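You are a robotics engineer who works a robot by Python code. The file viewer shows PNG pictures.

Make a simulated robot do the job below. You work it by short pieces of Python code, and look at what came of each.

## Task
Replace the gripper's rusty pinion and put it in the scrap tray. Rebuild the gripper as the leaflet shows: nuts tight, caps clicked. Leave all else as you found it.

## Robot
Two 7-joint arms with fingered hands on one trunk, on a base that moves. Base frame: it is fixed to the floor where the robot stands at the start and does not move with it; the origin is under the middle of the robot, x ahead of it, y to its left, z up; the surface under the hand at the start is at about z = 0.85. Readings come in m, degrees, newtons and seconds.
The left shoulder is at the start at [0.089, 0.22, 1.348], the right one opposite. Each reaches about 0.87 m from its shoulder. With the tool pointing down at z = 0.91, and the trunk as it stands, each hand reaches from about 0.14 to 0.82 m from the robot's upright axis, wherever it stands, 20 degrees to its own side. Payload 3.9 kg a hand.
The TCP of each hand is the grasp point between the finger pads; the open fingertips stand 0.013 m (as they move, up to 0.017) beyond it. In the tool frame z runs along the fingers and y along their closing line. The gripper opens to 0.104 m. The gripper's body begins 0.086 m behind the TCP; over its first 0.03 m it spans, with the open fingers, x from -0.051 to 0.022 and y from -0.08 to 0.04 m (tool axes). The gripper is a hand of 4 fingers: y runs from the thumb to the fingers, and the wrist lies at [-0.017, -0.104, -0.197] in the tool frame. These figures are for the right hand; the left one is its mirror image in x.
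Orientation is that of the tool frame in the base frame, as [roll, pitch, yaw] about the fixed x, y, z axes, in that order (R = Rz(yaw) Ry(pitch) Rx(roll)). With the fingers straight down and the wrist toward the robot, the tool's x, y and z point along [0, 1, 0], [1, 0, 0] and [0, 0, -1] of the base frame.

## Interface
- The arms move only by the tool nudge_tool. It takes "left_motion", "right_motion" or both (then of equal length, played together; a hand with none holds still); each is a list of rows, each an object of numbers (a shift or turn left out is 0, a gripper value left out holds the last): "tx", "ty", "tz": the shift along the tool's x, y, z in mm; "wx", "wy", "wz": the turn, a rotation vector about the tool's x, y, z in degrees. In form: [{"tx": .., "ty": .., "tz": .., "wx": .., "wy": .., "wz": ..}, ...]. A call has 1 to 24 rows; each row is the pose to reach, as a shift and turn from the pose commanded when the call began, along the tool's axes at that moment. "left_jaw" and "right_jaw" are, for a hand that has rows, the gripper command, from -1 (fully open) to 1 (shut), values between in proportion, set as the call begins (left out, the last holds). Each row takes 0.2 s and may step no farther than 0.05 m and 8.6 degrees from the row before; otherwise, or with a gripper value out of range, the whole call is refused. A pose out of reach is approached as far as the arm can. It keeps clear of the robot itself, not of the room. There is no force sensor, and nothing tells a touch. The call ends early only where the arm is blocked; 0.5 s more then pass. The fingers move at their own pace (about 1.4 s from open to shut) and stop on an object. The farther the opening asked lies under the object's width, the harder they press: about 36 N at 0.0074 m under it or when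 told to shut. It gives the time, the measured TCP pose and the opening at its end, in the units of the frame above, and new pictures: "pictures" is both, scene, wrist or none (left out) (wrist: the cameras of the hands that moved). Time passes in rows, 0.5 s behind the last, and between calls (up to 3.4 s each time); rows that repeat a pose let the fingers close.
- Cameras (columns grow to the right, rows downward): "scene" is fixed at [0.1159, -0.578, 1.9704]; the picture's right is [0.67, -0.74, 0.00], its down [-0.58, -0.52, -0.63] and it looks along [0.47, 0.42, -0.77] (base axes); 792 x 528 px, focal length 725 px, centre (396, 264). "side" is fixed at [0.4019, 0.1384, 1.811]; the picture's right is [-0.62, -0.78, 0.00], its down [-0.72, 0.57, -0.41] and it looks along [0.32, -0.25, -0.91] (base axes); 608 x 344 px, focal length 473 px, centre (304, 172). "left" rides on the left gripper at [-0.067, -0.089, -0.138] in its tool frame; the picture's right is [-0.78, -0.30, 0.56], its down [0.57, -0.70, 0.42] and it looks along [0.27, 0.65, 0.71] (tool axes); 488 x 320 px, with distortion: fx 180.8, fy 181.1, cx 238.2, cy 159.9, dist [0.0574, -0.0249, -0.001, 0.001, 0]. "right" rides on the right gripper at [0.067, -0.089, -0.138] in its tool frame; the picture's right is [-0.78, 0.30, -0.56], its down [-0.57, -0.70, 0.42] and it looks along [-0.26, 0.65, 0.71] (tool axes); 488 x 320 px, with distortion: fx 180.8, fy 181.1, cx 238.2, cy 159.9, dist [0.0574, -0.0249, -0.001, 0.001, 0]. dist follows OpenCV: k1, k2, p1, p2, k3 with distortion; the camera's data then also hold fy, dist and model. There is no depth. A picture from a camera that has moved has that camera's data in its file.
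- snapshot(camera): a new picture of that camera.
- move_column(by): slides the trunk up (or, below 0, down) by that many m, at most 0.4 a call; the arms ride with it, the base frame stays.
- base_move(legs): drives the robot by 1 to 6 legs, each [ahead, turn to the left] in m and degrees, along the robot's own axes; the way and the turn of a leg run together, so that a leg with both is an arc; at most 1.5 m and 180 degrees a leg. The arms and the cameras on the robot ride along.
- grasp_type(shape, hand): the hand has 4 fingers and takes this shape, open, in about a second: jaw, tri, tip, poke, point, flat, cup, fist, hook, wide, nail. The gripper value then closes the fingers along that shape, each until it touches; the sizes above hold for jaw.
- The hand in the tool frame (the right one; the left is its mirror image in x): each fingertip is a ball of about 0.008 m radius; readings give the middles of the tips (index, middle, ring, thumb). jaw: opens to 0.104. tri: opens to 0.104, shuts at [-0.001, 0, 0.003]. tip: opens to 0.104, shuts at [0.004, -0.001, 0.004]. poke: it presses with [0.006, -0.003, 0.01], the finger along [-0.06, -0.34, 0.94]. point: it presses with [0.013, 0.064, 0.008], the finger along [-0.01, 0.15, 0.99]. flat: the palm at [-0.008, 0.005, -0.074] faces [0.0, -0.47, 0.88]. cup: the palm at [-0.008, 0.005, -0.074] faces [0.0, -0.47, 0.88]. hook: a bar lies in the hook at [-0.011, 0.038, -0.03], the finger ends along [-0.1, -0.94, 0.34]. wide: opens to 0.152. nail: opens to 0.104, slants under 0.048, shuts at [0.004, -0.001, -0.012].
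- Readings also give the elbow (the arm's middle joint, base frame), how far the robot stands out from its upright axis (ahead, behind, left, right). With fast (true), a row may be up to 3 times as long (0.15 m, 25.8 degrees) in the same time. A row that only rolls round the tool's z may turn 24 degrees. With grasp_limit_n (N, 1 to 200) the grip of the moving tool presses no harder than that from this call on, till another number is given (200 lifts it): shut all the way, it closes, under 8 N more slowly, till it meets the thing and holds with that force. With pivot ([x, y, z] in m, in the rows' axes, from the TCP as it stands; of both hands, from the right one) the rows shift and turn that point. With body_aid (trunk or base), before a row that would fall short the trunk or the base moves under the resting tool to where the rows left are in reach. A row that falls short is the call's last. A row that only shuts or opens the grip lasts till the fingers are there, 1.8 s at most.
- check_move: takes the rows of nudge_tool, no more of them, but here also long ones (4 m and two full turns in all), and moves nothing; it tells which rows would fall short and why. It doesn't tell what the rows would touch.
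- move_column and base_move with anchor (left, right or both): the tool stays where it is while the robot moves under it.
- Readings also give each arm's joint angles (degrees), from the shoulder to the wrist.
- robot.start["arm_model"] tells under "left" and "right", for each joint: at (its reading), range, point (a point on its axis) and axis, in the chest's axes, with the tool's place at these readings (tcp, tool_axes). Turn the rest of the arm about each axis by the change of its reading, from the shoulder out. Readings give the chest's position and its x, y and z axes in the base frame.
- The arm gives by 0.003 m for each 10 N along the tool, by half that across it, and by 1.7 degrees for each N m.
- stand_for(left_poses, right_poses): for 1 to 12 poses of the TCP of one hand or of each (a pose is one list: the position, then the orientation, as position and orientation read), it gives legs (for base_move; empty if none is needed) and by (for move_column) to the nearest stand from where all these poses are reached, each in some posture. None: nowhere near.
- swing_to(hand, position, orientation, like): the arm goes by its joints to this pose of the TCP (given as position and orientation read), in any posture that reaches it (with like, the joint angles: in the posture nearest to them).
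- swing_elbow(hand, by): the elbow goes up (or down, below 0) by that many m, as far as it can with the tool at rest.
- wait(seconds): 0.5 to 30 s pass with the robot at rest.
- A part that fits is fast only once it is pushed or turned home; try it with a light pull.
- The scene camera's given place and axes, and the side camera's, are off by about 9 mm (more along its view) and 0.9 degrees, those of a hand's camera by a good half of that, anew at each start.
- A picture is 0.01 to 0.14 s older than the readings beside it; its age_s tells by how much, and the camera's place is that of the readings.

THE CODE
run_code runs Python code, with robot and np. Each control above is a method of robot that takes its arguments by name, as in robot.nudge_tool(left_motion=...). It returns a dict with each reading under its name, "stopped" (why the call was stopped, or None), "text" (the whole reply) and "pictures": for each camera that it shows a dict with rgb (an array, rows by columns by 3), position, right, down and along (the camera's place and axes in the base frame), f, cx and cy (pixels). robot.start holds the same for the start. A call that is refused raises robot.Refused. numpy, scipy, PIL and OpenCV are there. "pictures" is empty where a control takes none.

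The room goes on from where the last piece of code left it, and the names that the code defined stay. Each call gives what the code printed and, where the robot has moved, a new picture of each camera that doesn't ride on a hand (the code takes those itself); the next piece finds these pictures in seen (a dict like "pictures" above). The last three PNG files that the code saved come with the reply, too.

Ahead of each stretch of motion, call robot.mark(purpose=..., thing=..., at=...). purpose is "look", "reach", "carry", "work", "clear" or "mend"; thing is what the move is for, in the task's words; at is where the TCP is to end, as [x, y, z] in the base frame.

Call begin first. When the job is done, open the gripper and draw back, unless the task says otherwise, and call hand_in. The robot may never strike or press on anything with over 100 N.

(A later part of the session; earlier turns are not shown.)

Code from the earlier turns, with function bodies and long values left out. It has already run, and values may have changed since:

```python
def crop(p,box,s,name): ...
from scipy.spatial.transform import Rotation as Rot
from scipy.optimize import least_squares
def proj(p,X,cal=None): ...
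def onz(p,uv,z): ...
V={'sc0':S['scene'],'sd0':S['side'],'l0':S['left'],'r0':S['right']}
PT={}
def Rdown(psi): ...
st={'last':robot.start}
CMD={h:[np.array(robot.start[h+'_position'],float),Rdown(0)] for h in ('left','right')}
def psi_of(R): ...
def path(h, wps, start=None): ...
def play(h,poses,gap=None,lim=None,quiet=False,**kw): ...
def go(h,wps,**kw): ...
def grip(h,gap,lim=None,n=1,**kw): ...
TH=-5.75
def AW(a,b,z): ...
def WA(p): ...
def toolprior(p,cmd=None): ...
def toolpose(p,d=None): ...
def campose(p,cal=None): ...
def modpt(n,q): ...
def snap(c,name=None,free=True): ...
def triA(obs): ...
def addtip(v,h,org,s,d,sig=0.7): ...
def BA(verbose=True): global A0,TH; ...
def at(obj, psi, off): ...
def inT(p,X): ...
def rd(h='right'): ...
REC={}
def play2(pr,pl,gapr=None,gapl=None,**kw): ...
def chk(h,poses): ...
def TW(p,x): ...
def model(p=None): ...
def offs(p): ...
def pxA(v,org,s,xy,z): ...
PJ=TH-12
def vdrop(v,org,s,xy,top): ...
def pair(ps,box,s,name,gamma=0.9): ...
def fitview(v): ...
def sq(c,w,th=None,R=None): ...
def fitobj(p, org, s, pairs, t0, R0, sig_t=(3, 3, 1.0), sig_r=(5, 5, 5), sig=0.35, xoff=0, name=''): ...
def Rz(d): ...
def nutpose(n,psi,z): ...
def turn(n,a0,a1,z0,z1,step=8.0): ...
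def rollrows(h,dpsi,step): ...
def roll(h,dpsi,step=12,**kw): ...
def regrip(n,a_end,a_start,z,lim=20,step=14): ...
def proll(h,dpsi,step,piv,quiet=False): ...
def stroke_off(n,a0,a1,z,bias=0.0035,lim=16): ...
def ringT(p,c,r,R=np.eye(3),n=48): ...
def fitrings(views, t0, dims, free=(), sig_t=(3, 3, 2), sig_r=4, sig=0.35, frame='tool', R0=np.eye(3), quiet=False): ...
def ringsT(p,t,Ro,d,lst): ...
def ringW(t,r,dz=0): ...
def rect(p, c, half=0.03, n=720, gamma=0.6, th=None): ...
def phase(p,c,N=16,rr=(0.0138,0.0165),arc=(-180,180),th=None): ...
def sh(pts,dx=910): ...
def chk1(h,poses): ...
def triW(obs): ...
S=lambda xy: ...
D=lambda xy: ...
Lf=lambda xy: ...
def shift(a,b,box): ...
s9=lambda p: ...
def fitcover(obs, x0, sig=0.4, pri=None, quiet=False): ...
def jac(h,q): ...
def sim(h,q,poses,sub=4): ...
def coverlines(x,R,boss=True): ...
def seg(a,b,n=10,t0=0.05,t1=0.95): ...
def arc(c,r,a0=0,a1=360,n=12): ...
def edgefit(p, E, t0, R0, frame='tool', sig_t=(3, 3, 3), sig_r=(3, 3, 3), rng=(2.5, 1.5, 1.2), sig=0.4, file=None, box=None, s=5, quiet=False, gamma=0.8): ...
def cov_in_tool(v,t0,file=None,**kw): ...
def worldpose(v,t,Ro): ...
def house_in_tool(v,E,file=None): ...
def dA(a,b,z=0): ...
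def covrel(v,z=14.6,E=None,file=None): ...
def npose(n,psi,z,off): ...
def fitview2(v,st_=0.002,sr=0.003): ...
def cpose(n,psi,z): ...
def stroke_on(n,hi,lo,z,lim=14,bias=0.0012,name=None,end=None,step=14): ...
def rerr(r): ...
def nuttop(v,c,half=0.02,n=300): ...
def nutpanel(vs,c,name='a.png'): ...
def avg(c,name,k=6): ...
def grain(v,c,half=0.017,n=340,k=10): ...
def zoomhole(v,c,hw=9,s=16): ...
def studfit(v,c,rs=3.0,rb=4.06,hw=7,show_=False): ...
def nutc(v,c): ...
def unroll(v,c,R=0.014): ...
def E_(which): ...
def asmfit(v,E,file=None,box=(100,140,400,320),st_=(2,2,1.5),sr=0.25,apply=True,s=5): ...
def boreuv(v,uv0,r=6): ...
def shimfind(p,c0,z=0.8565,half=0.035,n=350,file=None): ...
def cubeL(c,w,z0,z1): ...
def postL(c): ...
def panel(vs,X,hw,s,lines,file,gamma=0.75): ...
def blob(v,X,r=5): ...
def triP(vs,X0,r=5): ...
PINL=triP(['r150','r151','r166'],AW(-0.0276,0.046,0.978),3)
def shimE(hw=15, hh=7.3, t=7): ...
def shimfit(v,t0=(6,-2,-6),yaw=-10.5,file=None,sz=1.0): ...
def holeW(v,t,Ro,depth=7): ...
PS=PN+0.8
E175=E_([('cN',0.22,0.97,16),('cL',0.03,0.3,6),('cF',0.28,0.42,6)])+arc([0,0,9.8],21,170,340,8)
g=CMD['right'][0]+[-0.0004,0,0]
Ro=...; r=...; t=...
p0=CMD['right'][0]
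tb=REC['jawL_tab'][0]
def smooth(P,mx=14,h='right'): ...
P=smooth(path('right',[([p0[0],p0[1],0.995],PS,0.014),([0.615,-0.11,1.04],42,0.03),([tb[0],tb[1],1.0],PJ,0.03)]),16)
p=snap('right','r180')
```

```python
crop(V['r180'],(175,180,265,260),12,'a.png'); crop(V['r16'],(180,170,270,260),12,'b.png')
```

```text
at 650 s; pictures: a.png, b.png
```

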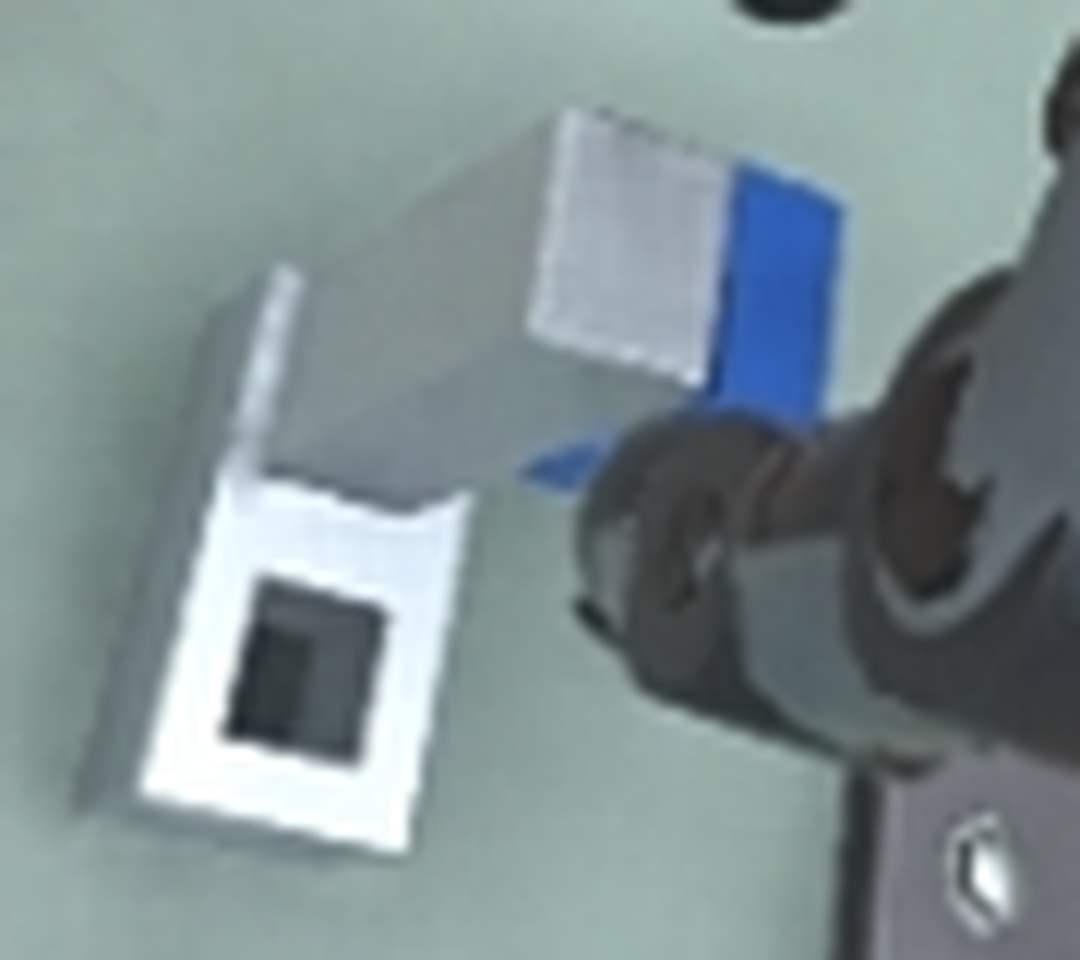

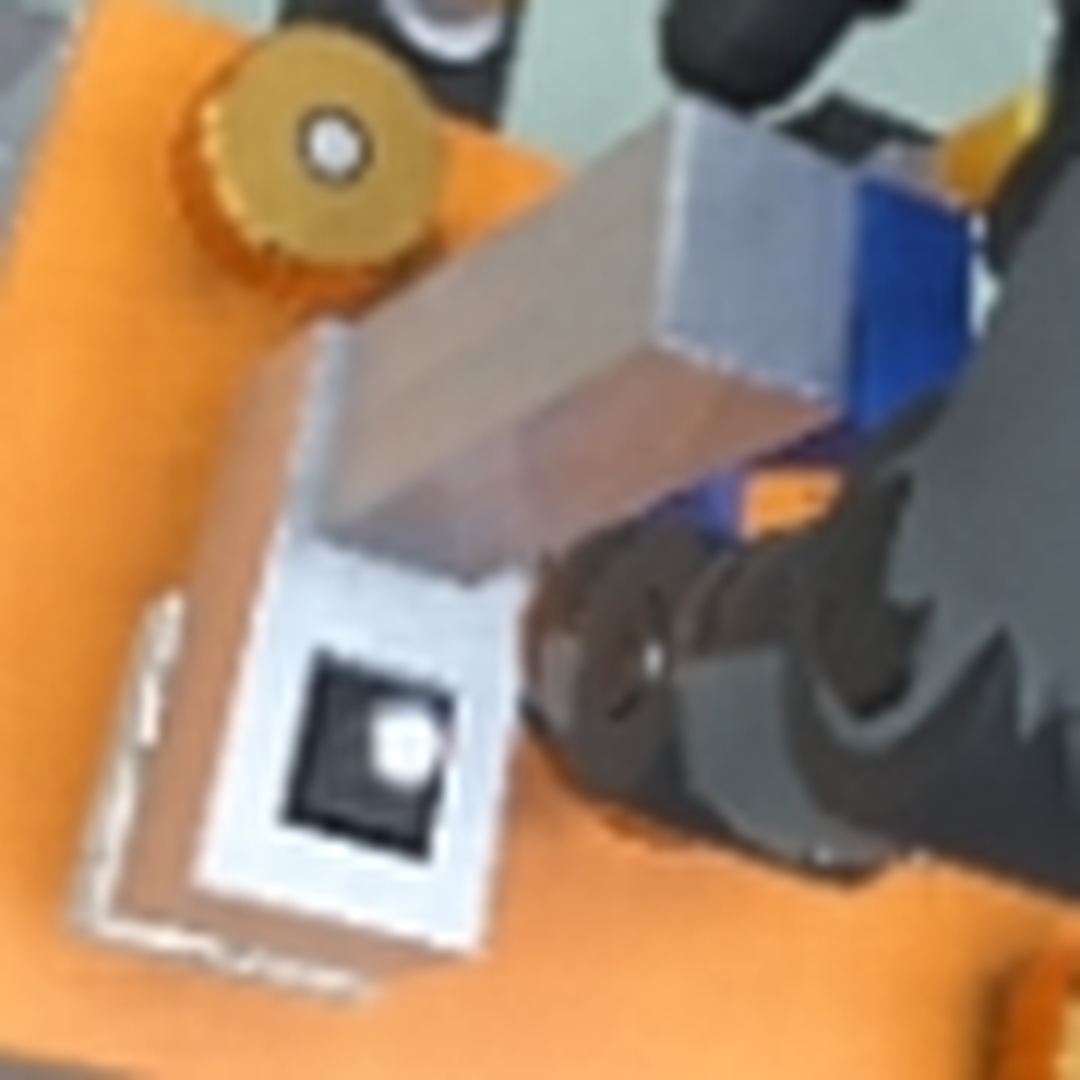

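```python
JD0=dict(x0=-13.,w=13.,x1=39.8,hh=7.5,hf=22.,ux0=18.7,uy0=-8.8,uy1=8.7,H=79.8)
def jpts(d): return dict(fno=[d['x0'],d['w'],d['hf']],fni=[d['x0'],-d['w'],d['hf']],ffo=[d['x1'],d['w'],d['hf']],hno=[-d['hh'],d['hh'],d['hf']],hni=[-d['hh'],-d['hh'],d['hf']],hfi=[d['hh'],-d['hh'],d['hf']],hfo=[d['hh'],d['hh'],d['hf']],
   tfo=[d['x1'],d['uy1'],d['H']],tno=[d['ux0'],d['uy1'],d['H']],tni=[d['ux0'],d['uy0'],d['H']],tfi=[d['x1'],d['uy0'],d['H']],bno=[d['ux0'],d['uy1'],d['hf']],bni=[d['ux0'],d['uy0'],d['hf']],gno=[d['x0'],d['w'],0])
PK={'r180':((175,180),0.8495,dict(fno=(140,793),fni=(408,852),ffo=(280,262),hno=(222,738),hni=(358,768),hfi=(388,607),hfo=(258,574),tfo=(567,105),tno=(530,330),tni=(702,388),tfi=(735,165),bno=(255,475),bni=(405,515),gno=(80,812))),
    'r16':((180,170),0.9485,dict(fno=(193,885),fni=(483,957),ffo=(322,315),hno=(278,822),hni=(430,862),hfi=(458,692),hfo=(314,648),tfo=(680,98),tno=(657,338),tni=(838,405),tfi=(860,178),bno=(315,535),bni=(473,588),gno=(112,912)))}
ks=list(JD0)
def f(x):
    d={k:JD0[k]+x[i] for i,k in enumerate(ks)}; J=jpts(d); out=[]; o=len(ks)
    for (v,(org,z,pk)),c0 in zip(PK.items(),[(688,-26),(571,-157)]):
        c=np.array([c0[0]+x[o],c0[1]+x[o+1],z*1000+x[o+2]]); R=Rot.from_euler('z',TH+x[o+3],degrees=True).as_matrix(); out.append([x[o+2]/0.5]); o+=4
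        X=(np.array([J[k] for k in pk])@R.T+c)/1000; out.append(((proj(V[v],X)-(np.array(org)+np.array(list(pk.values()))/12))/0.4).ravel())
    return np.concatenate(out+[x[:len(ks)]/3])
so=least_squares(f,np.zeros(len(ks)+8)); JD={k:round(JD0[k]+so.x[i],2) for i,k in enumerate(ks)}; print(JD,np.round(so.x[len(ks):],2),np.round(np.sqrt(np.mean(so.fun**2)),2))
def jawE(side):
    d=JD; x0,w,x1,hh,hf,u0,ya,yb,H=[d[k] for k in ks]; E=[]
    hole=sum([seg([*a,hf],[*b,hf],4,0.2,0.8) for a,b in [((hh,-hh),(hh,hh)),((hh,hh),(-hh,hh)),((-hh,hh),(-hh,-hh)),((-hh,-hh),(hh,-hh))]],[])
    if side=='L':
        E+=hole+seg([x0,w,hf],[x0,-w,hf],6,0.1,0.9)+seg([x0,w,hf],[x1,w,hf],8,0.05,0.55)+seg([x0,-w,hf],[x1,-w,hf],5,0.05,0.35)
        E+=seg([u0,yb,H],[x1,yb,H],5,0.15,0.85)+seg([x1,yb,H],[x1,ya,H],4,0.3,0.9)+seg([u0,yb,H],[u0,ya,H],4,0.1,0.6)+seg([x1,yb,hf],[x1,yb,H],6,0.15,0.85)+seg([u0,yb,hf],[u0,ya,hf],4,0.2,0.8)+seg([x0,w,0],[x1,w,0],6,0.1,0.9)
    return E
def jawfit(v,side,t0,R0=None,file=None,box=(175,170,275,265),st_=(1.5,1.5,1.0),sr=3,E=None):
    if R0 is None: R0=Rdown(PJ).T@Rot.from_euler('z',TH+(180 if side=='R' else 0),degrees=True).as_matrix()
    return edgefit(V[v],E or jawE(side),t0,R0,sig_t=st_,sig_r=(sr,)*3,rng=(1.8,1.2,1.0),file=file,box=box,s=10)
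def jaw0(v,c):
    P_,R_=toolpose(V[v]); return R_.T@(np.array(c)-P_)*1000
cL=np.array([0.688+so.x[9]/1000,-0.026+so.x[10]/1000,0.8495])
t,Ro=jawfit('r180','L',jaw0('r180',cL),file='a.png')
t17,R17=jawfit('r17','L',jaw0('r17',[0.571+so.x[13]/1000,-0.157+so.x[14]/1000,0.9485])); t18,R18=jawfit('r18','L',t17,file='b.png')
```

```text
{'x0': np.float64(-13.67), 'w': np.float64(13.88), 'x1': np.float64(38.14), 'hh': np.float64(7.44), 'hf': np.float64(19.07), 'ux0': np.float64(17.44), 'uy0': np.float64(-6.5), 'uy1': np.float64(10.78), 'H': np.float64(79.55)} [-1.02 -2.16 -0.87  0.87  0.9  -1.27  0.97  1.1 ] 1.03
t [ -2.84 -28.01  99.9 ] drot [-0.83 -0.23 -1.48] sd [0.33 0.25 0.96 0.37 0.3  0.59] n 59 / 64 rms px 0.31
t [ -2.71 -29.03  71.2 ] drot [ 0.58  1.33 -1.86] sd [0.28 0.22 0.74 0.42 0.27 0.46] n 64 / 64 rms px 0.31
t [ -3.14 -28.71  70.88] drot [ 0.13  1.45 -3.31] sd [0.24 0.2  0.61 0.35 0.24 0.44] n 64 / 64 rms px 0.27
at 650 s; pictures: a.png, b.png
```

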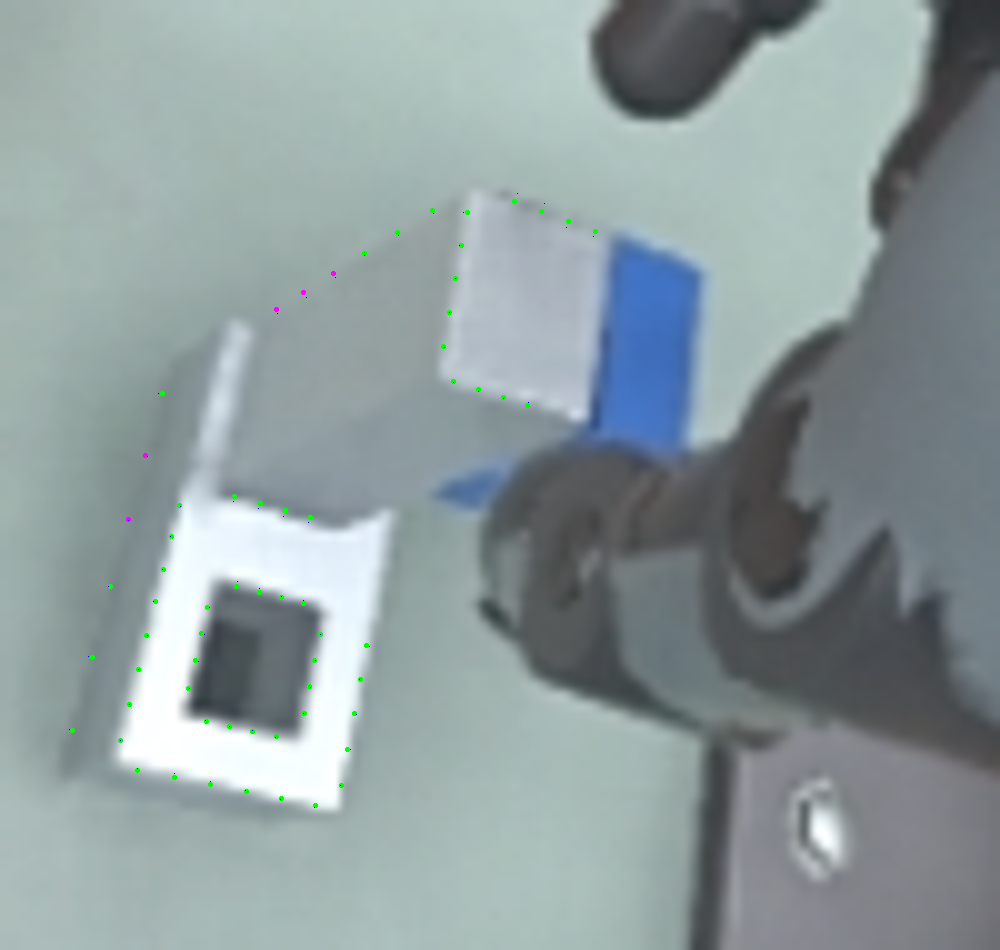

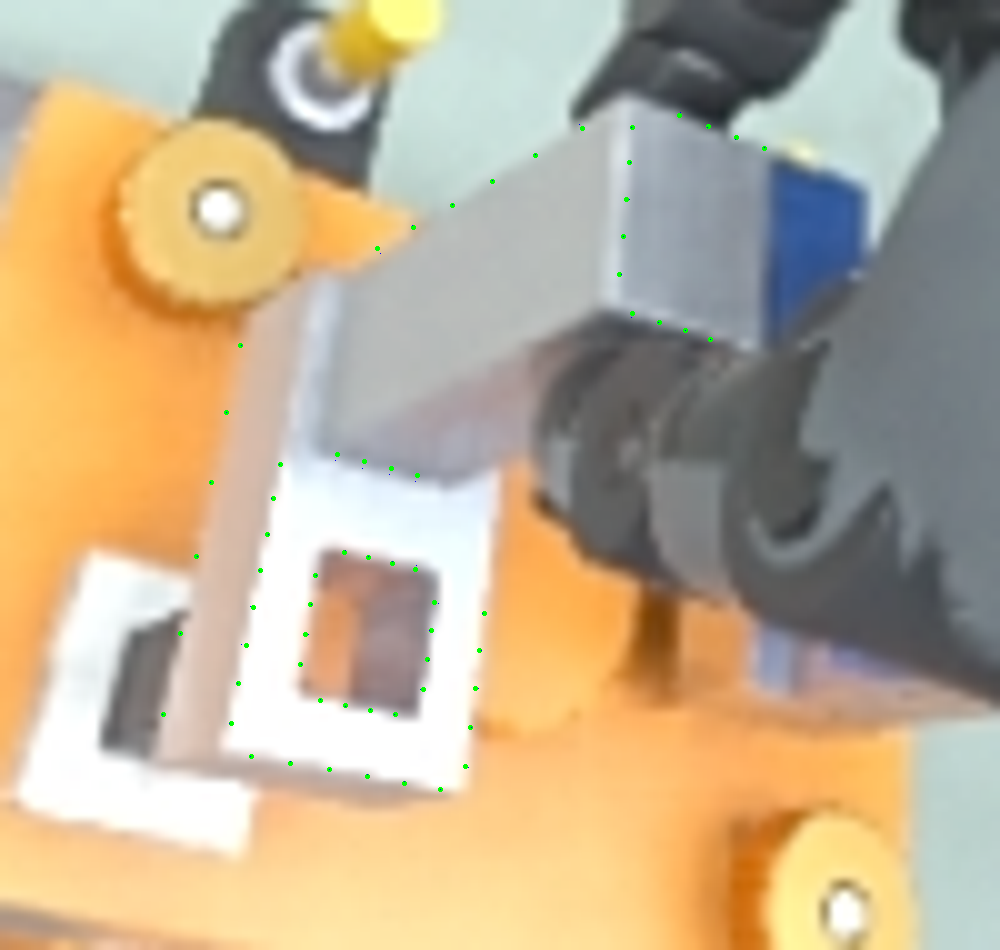

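```python
crop(V['r27'],(185,165,265,235),13,'a.png'); crop(V['r23'],(185,165,265,235),13,'b.png'); crop(V['r160'],(125,55,200,120),13,'c.png')
```

```text
at 650 s; pictures: a.png, b.png, c.png
```

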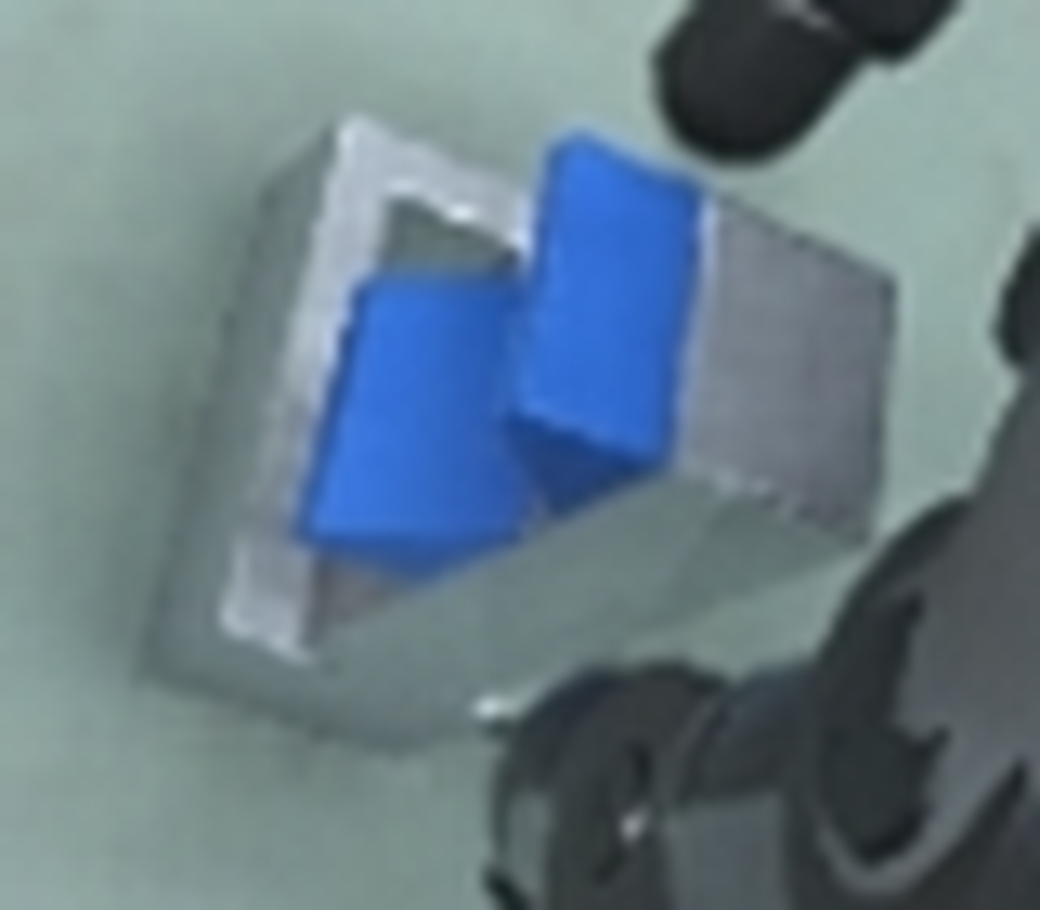

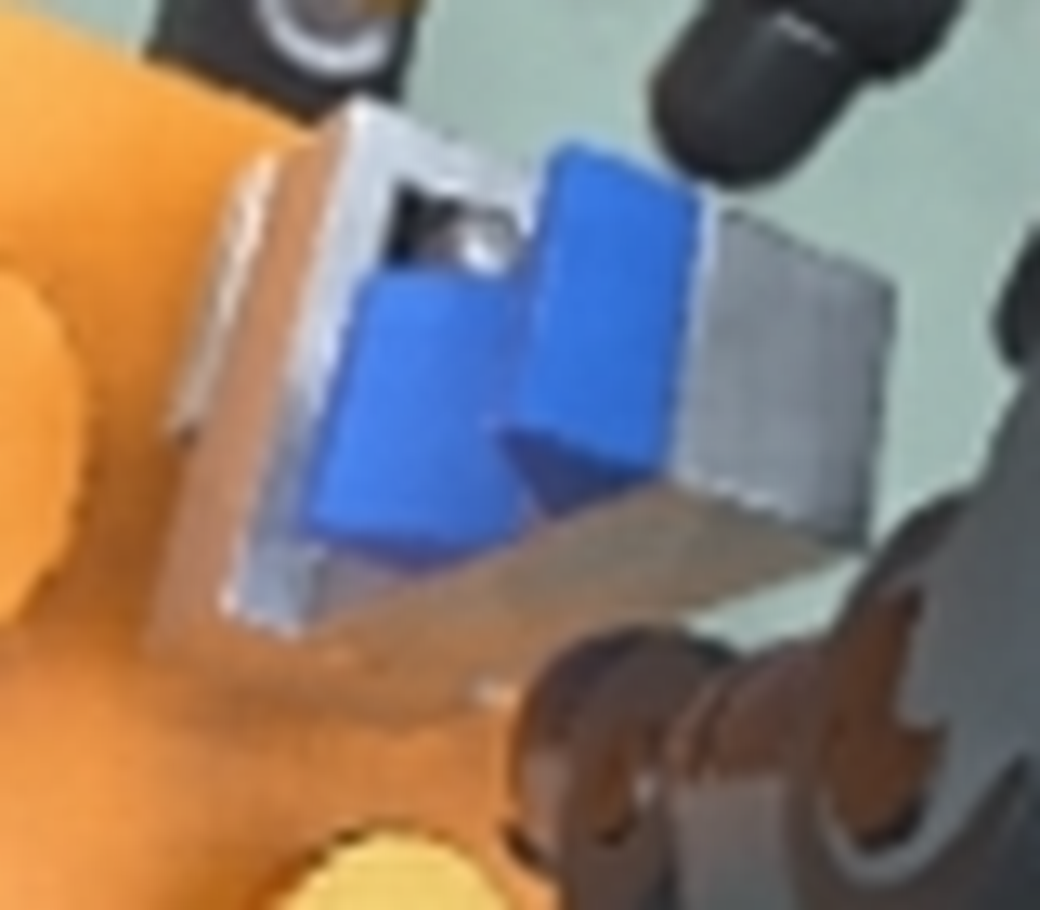

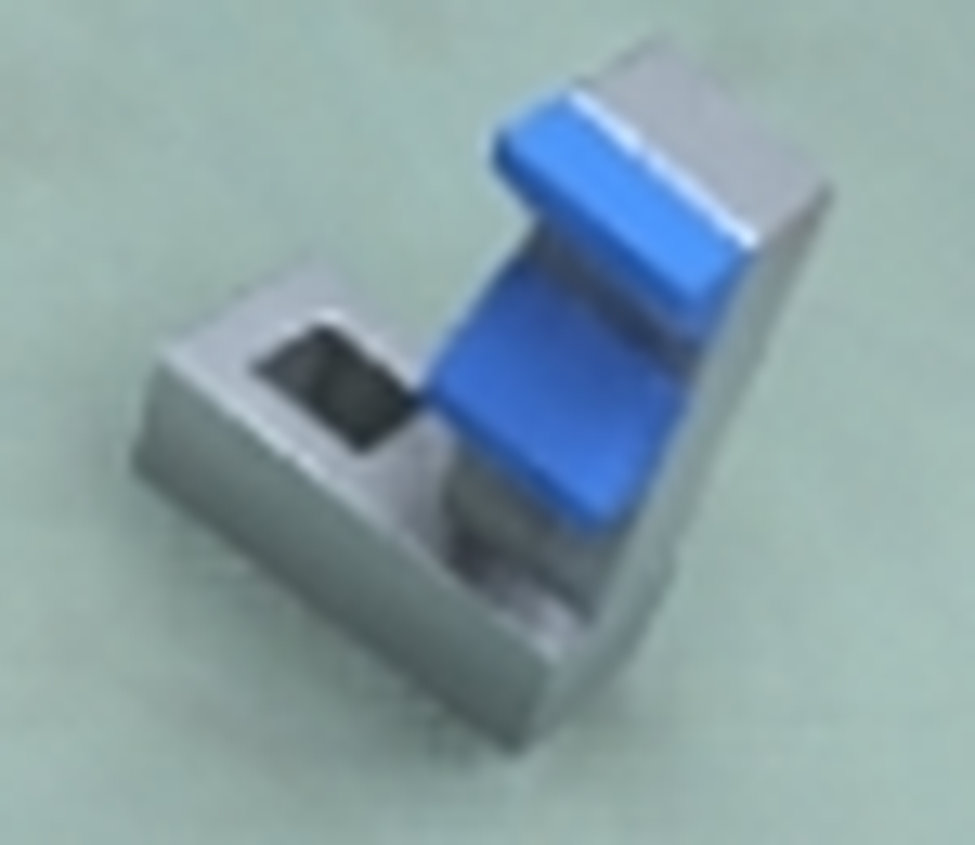

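```python
def jpts(d):
    o={}
    for a,x in (('n',d['x0']),('f',d['x1'])):
        for b,y in (('o',d['w']),('i',-d['w'])): o['f'+a+b]=[x,y,d['hf']]; o['g'+a+b]=[x,y,0]
    for a,x in (('n',-d['hh']),('f',d['hh'])):
        for b,y in (('o',d['hh']),('i',-d['hh'])): o['h'+a+b]=[x,y,d['hf']]
    for a,x in (('n',d['ux0']),('f',d['x1'])):
        for b,y in (('o',d['uy1']),('i',d['uy0'])): o['t'+a+b]=[x,y,d['H']]; o['b'+a+b]=[x,y,d['hf']]
    return o
PK['r27']=((185,165),0.8495,dict(fni=(345,115),gni=(265,190),ffi=(218,622),gfi=(145,675),hni=(392,193),bfi=(305,660),ffo=(500,712),gfo=(400,755),tni=(708,188),tno=(895,280),tfo=(868,545),tfi=(675,468)))
PK['r23']=((185,165),0.9485,dict(fni=(355,98),ffi=(218,605),hni=(398,180),bfi=(295,637),ffo=(505,695),tni=(703,190),tno=(895,285),tfo=(866,548),tfi=(672,480),gfi=(145,655)))
PK['r160']=((125,55),0.8495,dict(fni=(160,352),gni=(133,465),ffi=(548,665),gfi=(518,757),fno=(318,250),hni=(248,367),hno=(325,320),hfi=(360,452),hfo=(425,400),tni=(568,92),tno=(660,35),tfo=(835,190),tfi=(755,250),bfi=(592,625),ffo=(678,560),gfo=(630,660)))
C0={'r180':(687,-28,0,12,0.2),'r16':(571,-157,0,12,1.5),'r27':(714,-409,180,13,0.2),'r23':(616,-255,180,13,1.5),'r160':(714,-409,180,13,0.3)}
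def f(x):
    d={k:JD0[k]+x[i] for i,k in enumerate(ks)}; J=jpts(d); out=[]; o=len(ks)
    for v,(org,z,pk) in PK.items():
        c0=C0[v]; c=np.array([c0[0]+x[o],c0[1]+x[o+1],z*1000+x[o+2]]); R=Rot.from_rotvec(np.radians([x[o+4],x[o+5],0])).as_matrix()@Rot.from_euler('z',TH+c0[2]+x[o+3],degrees=True).as_matrix(); out.append([x[o+2]/0.7,x[o+4]/c0[4],x[o+5]/c0[4]]); o+=6
        X=(np.array([J[k] for k in pk])@R.T+c)/1000; out.append(((proj(V[v],X)-(np.array(org)+np.array(list(pk.values()))/c0[3]))/0.4).ravel())
    return np.concatenate(out+[x[:len(ks)]/3])
so=least_squares(f,np.zeros(len(ks)+30)); JD={k:round(float(JD0[k]+so.x[i]),2) for i,k in enumerate(ks)}; print(JD,np.round(np.sqrt(np.mean(so.fun**2)),2))
for i,v in enumerate(PK): x=so.x[9+6*i:15+6*i]; print(v,np.round(np.array(C0[v][:2])+x[:2],1),np.round(x[2:],1))
JP={v:np.array([(C0[v][0]+so.x[9+6*i])/1000,(C0[v][1]+so.x[10+6*i])/1000,PK[v][1]]) for i,v in enumerate(PK)}
t,Ro=jawfit('r180','L',jaw0('r180',JP['r180']),st_=(1.5,1.5,0.5))
t21,_=jawfit('r21','L',jaw0('r21',JP['r180']),st_=(1.5,1.5,0.5))
t17,R17=jawfit('r17','L',jaw0('r17',JP['r16'])); t18,R18=jawfit('r18','L',t17,file='b.png')
```

```text
{'x0': -13.51, 'w': 13.82, 'x1': 37.95, 'hh': 7.32, 'hf': 19.18, 'ux0': 16.76, 'uy0': -6.71, 'uy1': 10.52, 'H': 79.13} 0.78
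r180 [687.1 -28. ] [-0.5  0.9 -0.1 -0.1]
r16 [ 571.  -158.3] [ 0.8 -0.1  0.2  2.1]
r27 [ 712.1 -407.6] [-0.6  0.4 -0.1  0.1]
r23 [ 617.3 -254.9] [ 0.5  0.5  0.1 -1.6]
r160 [ 712.9 -406.9] [-0.2 -0.6  0.   0.1]
t [ -2.57 -28.4   99.06] drot [-0.37 -0.47 -1.02] sd [0.22 0.19 0.46 0.29 0.31 0.6 ] n 59 / 64 rms px 0.27
t [ -2.44 -27.71  69.55] drot [-0.56 -0.55 -0.85] sd [0.25 0.2  0.55 0.31 0.3  0.6 ] n 56 / 64 rms px 0.24
t [ -2.29 -29.53  69.99] drot [ 0.97  1.1  -1.51] sd [0.26 0.2  0.68 0.37 0.28 0.45] n 64 / 64 rms px 0.23
t [ -2.73 -29.3   69.73] drot [ 0.62  1.27 -3.12] sd [0.24 0.19 0.59 0.33 0.25 0.46] n 64 / 64 rms px 0.21
at 650 s; pictures: b.png
```

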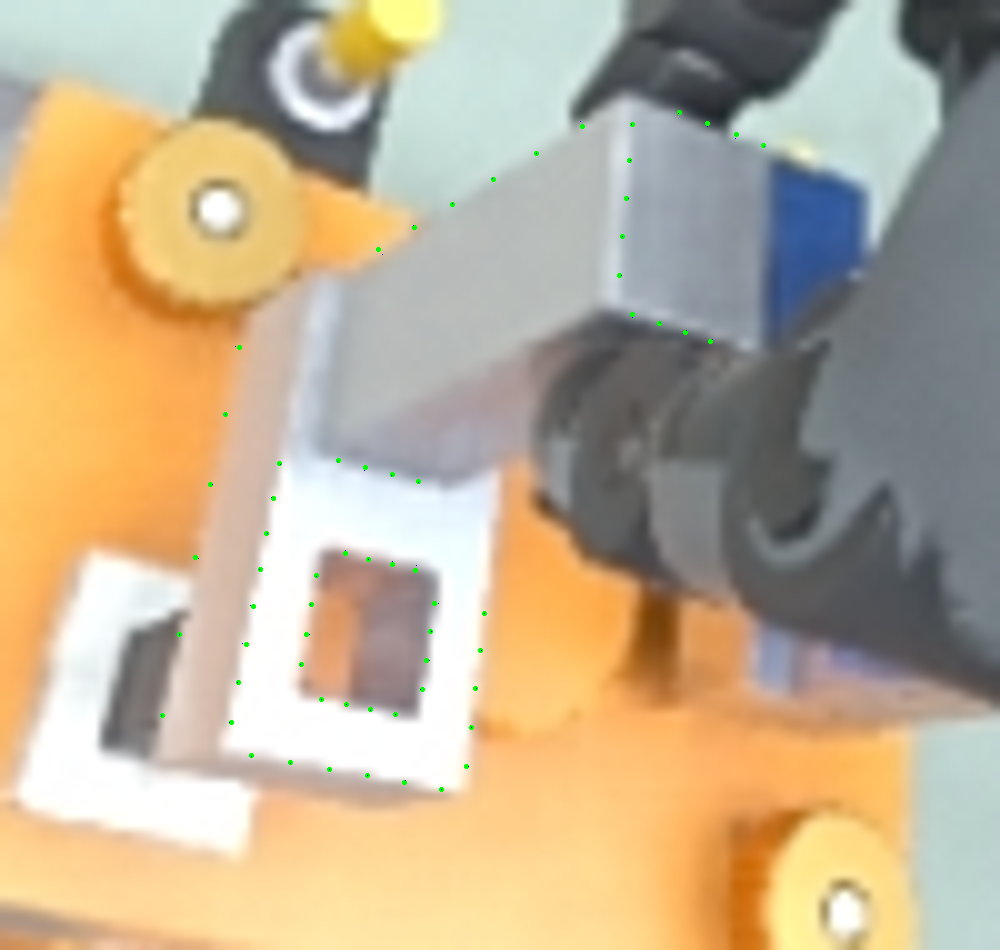

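```python
g=np.array([0.715,-0.0347,0.9198])
robot.mark(purpose='reach',thing='left jaw',at=g.tolist())
go('right',[([g[0],g[1],0.926],PJ,0.008),(g,PJ,0.004)],quiet=True)
snap('right','r181')
grip('right',0,lim=10,n=4)
p=snap('right','r182'); t1,R1=jawfit('r181','L',t21,st_=(1.5,1.5,0.5)); t,Ro=jawfit('r182','L',t1,st_=(1.5,1.5,0.5),file='a.png')
```

```text
t 653.4 right pos [ 0.7158 -0.0344  0.9211] psi -17.9 | err mm [0.8 0.3 1.3] deg [ 0.2 -0.1 -0. ] gap 0.0166 stopped None
   tips [[8.3, 13.3, 4.2], [-11.7, -2.6, -55.3], [-30.1, -6.8, -63.2], [-0.8, -18.2, 3.6]] q [77.4, 19.9, -106.1, 59.4, 51.7, -52.1, 100.5]
t [ -3.04 -28.59  69.71] drot [-0.57 -0.65 -1.14] sd [0.21 0.18 0.44 0.3  0.25 0.47] n 60 / 64 rms px 0.22
t [ -4.78 -28.03  69.51] drot [ 0.09  0.66 -4.77] sd [0.21 0.18 0.45 0.31 0.25 0.48] n 61 / 64 rms px 0.21
at 653 s; pictures: scene, side, a.png
```

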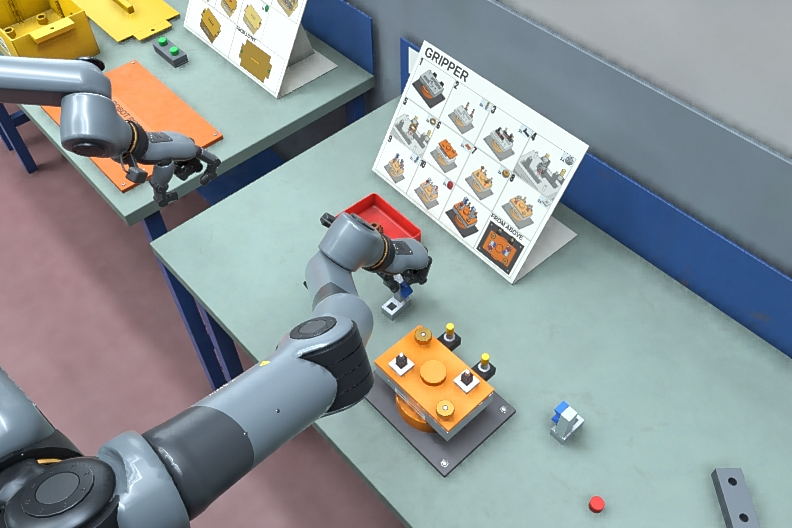

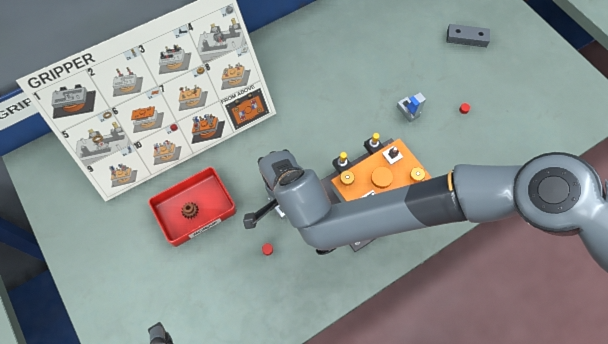

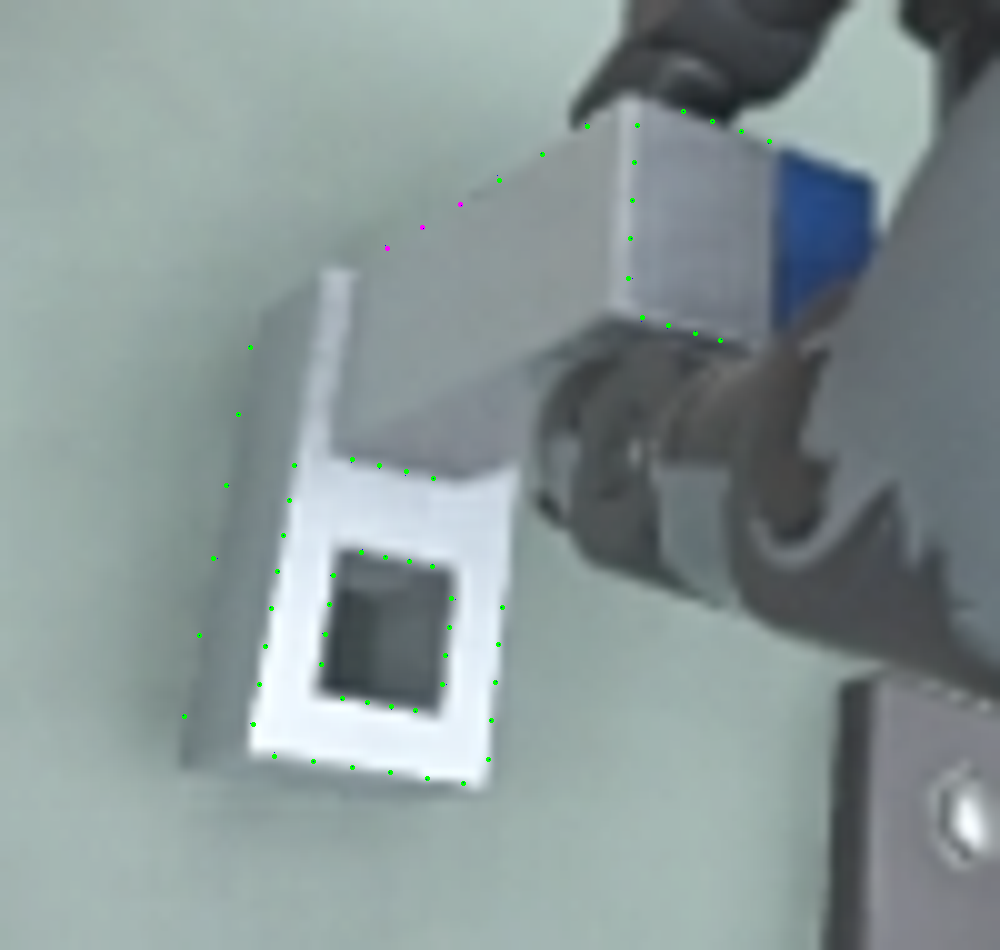

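```python
PK_=PJ-4.7
on=at(PINL,PK_,[-0.0045,-0.0285,0]); g=CMD['right'][0]
P=path('right',[([g[0],g[1],0.936],PJ,0.008),([g[0]-0.004,g[1]-0.004,1.03],PJ-1,0.017),([g[0]-0.025,g[1]-0.028,1.066],PJ-2,0.017),([on[0]+0.012,on[1]+0.013,1.068],PK_,0.017),([on[0],on[1],1.066],PK_,0.008),([on[0],on[1],1.060],PK_,0.004)])
Q=sim('right',st['last']['right_joint angles'],P); print(len(P),np.round(Q[-1]),np.abs(np.diff(Q,axis=0)).max(0).round(0)); tx=chk1('right',P[:24]); print(tx)
if tx.startswith('every'):
    robot.mark(purpose='carry',thing='left jaw',at=[float(on[0]),float(on[1]),1.019])
    play('right',P); p=snap('right','r183')
    crop(p,(120,100,380,320),4,'b.png')
    t,Ro=jawfit('r183','L',t,file='a.png')
```

```text
25 [  88.   65. -104.  117.   48.  -68.  109.] [1. 3. 1. 4. 1. 1. 1.]
every row is in reach
t 659.2 right pos [ 0.5988 -0.164   1.0597] psi -22.3 | err mm [-0.   0.9 -0.3] deg [0.2 0.1 0.3] gap 0.0166 stopped None
   tips [[8.3, 13.3, 4.2], [-10.4, -1.9, -56.2], [-30.7, -4.5, -64.8], [-0.8, -18.2, 3.6]] q [90.1, 64.4, -106.2, 116.8, 48.1, -66.2, 109.7]
t [ -4.08 -28.24  69.58] drot [ 0.08  0.76 -3.66] sd [0.24 0.21 0.6  0.33 0.25 0.45] n 64 / 64 rms px 0.25
at 659 s; pictures: scene, side, b.png, a.png
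```

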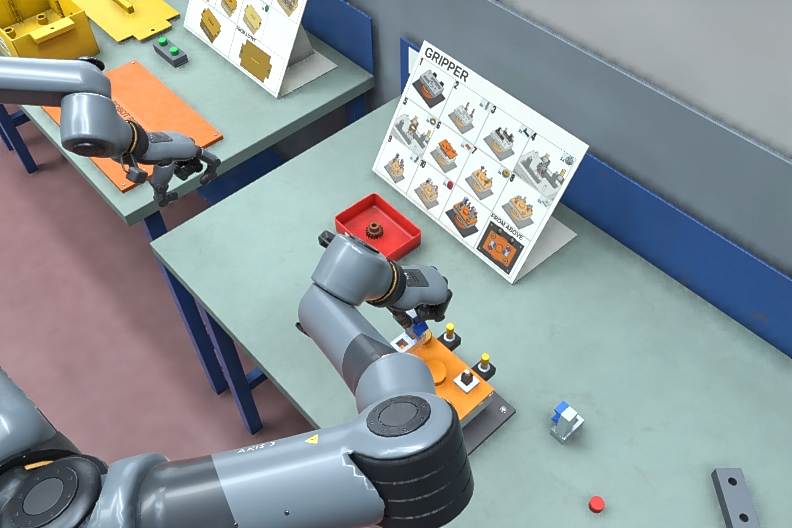

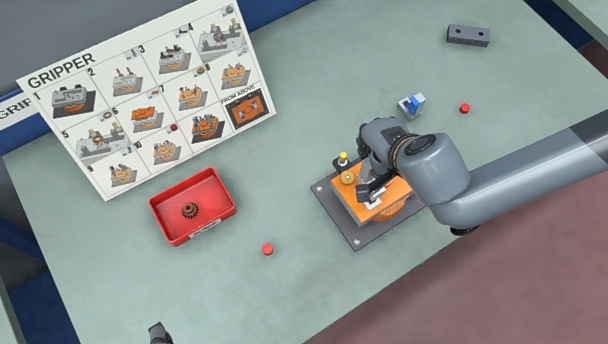

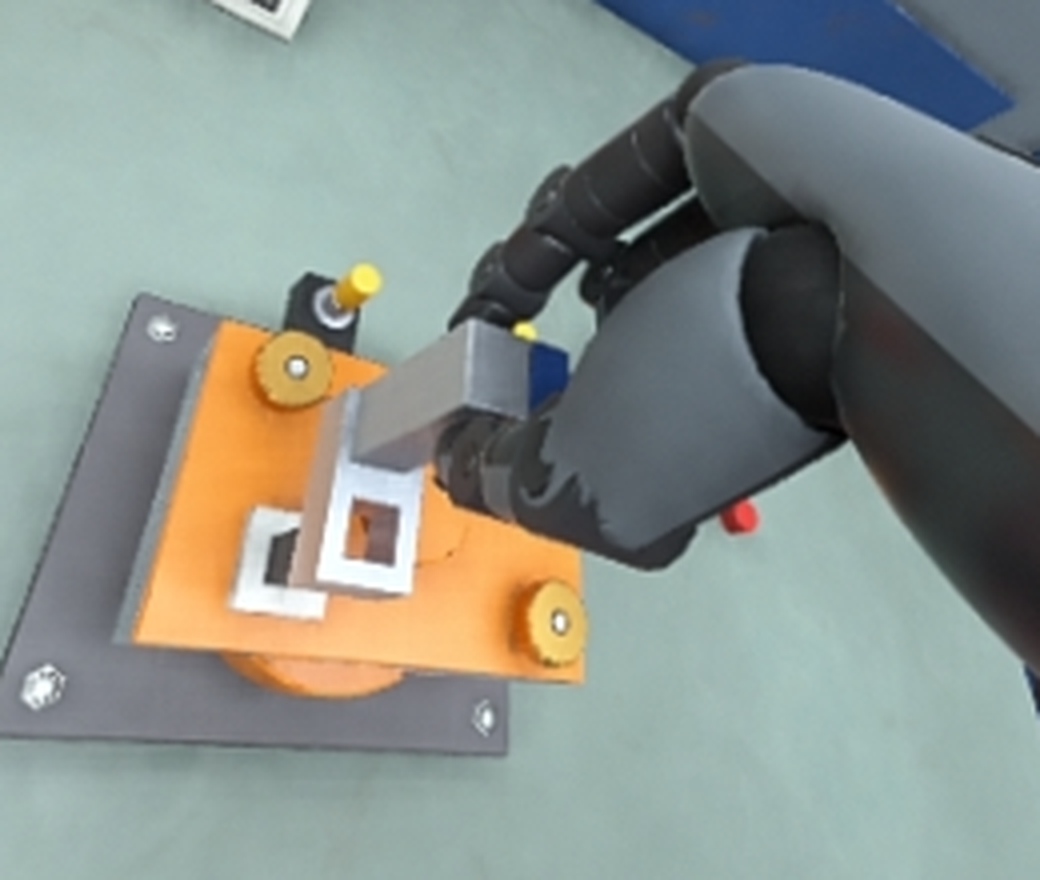

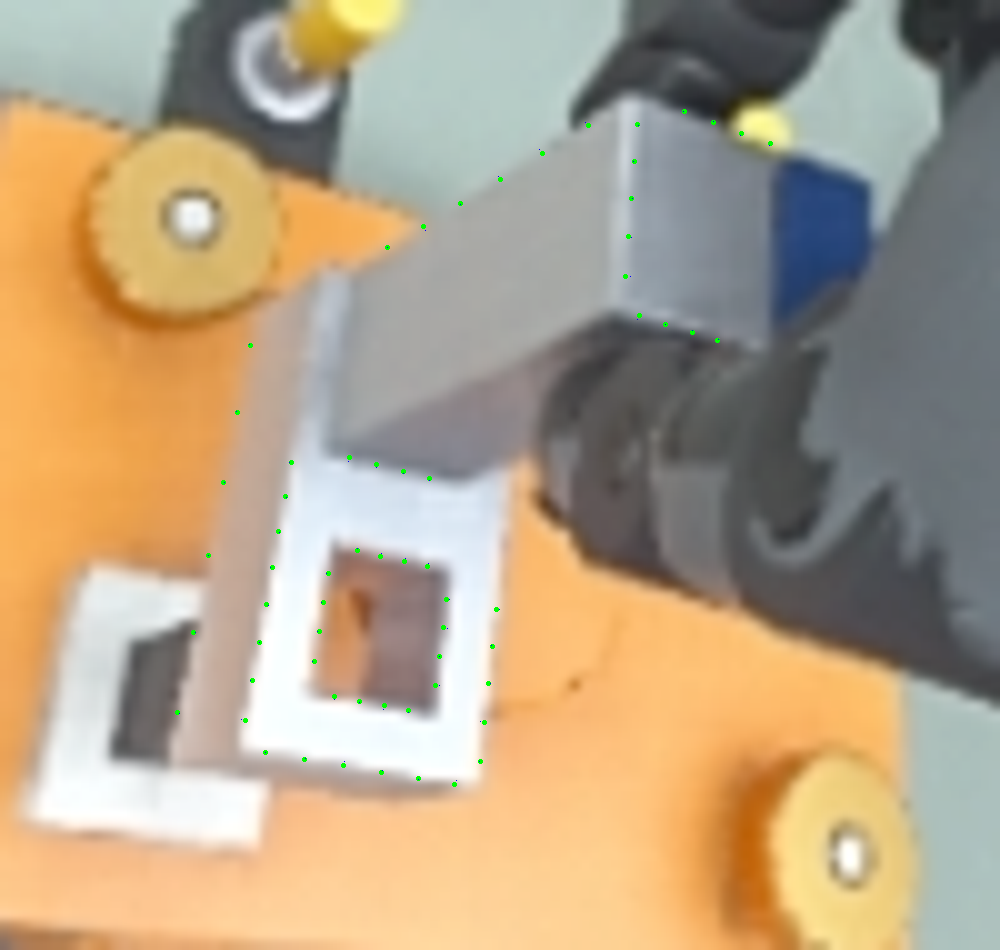

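```python
E183=E_([('cN',0.03,0.97,18),('cL',0.03,0.97,12),('cF',0.78,0.82,2),('cF',0.92,0.98,2),('cR',0.03,0.1,2),('cR',0.38,0.45,3)])
asmfit('r183',E183,'a.png',box=(130,160,290,290),s=7,st_=(1.5,1.5,0.7))
asmfit('r179',E175,st_=(1.5,1.5,0.7)); 
X=onz(V['r179'],blob('r179',PINL,4),0.9778); print(X,np.round(np.array(WA(X))*1000,1))
def holeJ(v,t,Ro,side='L'):
    P_,R_=toolpose(V[v]); Rw=R_@Ro; c=P_+R_@t/1000; yaw=(np.degrees(np.arctan2(Rw[1,0],Rw[0,0]))-TH+90)%180-90
    print('hole bottom',np.round(c,4),'A',np.round(np.array(WA(c))*1000,1),'yaw %.1f'%yaw,'axis in A',np.round(Rot.from_euler('z',-TH,degrees=True).apply(Rw[:,2]),3)); return c,yaw
c,yaw=holeJ('r183',t,Ro)
panel(['r179','r183'],AW(-0.0275,0.045,0.962),22,12,postL((-27.5,45.0))[1:]+cubeL((-27.5,45.0),13.4,0.9485,0.9485)[:1]+cubeL((-27.5,45.0),30,0.9485,0.9485)[:1],'b.png')
```

```text
t [-40.56   9.46 117.85] drot [-0.01 -0.16  0.09] sd [0.23 0.16 0.58 0.25 0.23 0.12] n 36 / 39 rms px 0.26
r183 d [ 1.2 -2.2 -0.5] [ 0.15 -0.05  0.09]
t [-27.49 -42.83  53.23] drot [0.09 0.01 0.11] sd [0.16 0.21 0.37 0.24 0.19 0.15] n 34 / 36 rms px 0.18
r179 d [-0.1 -0.2 -0.1] [ 0.08 -0.03  0.11]
[ 0.5702 -0.1577  0.9778] [-28.   45.7 977.8]
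hole bottom [ 0.5723 -0.1583  0.9897] A [-25.9  45.3 989.7] yaw -0.7 axis in A [-0.001 -0.018  1.   ]
r179 [199, 181]; r183 [174, 218];
at 659 s; pictures: a.png, b.png
```

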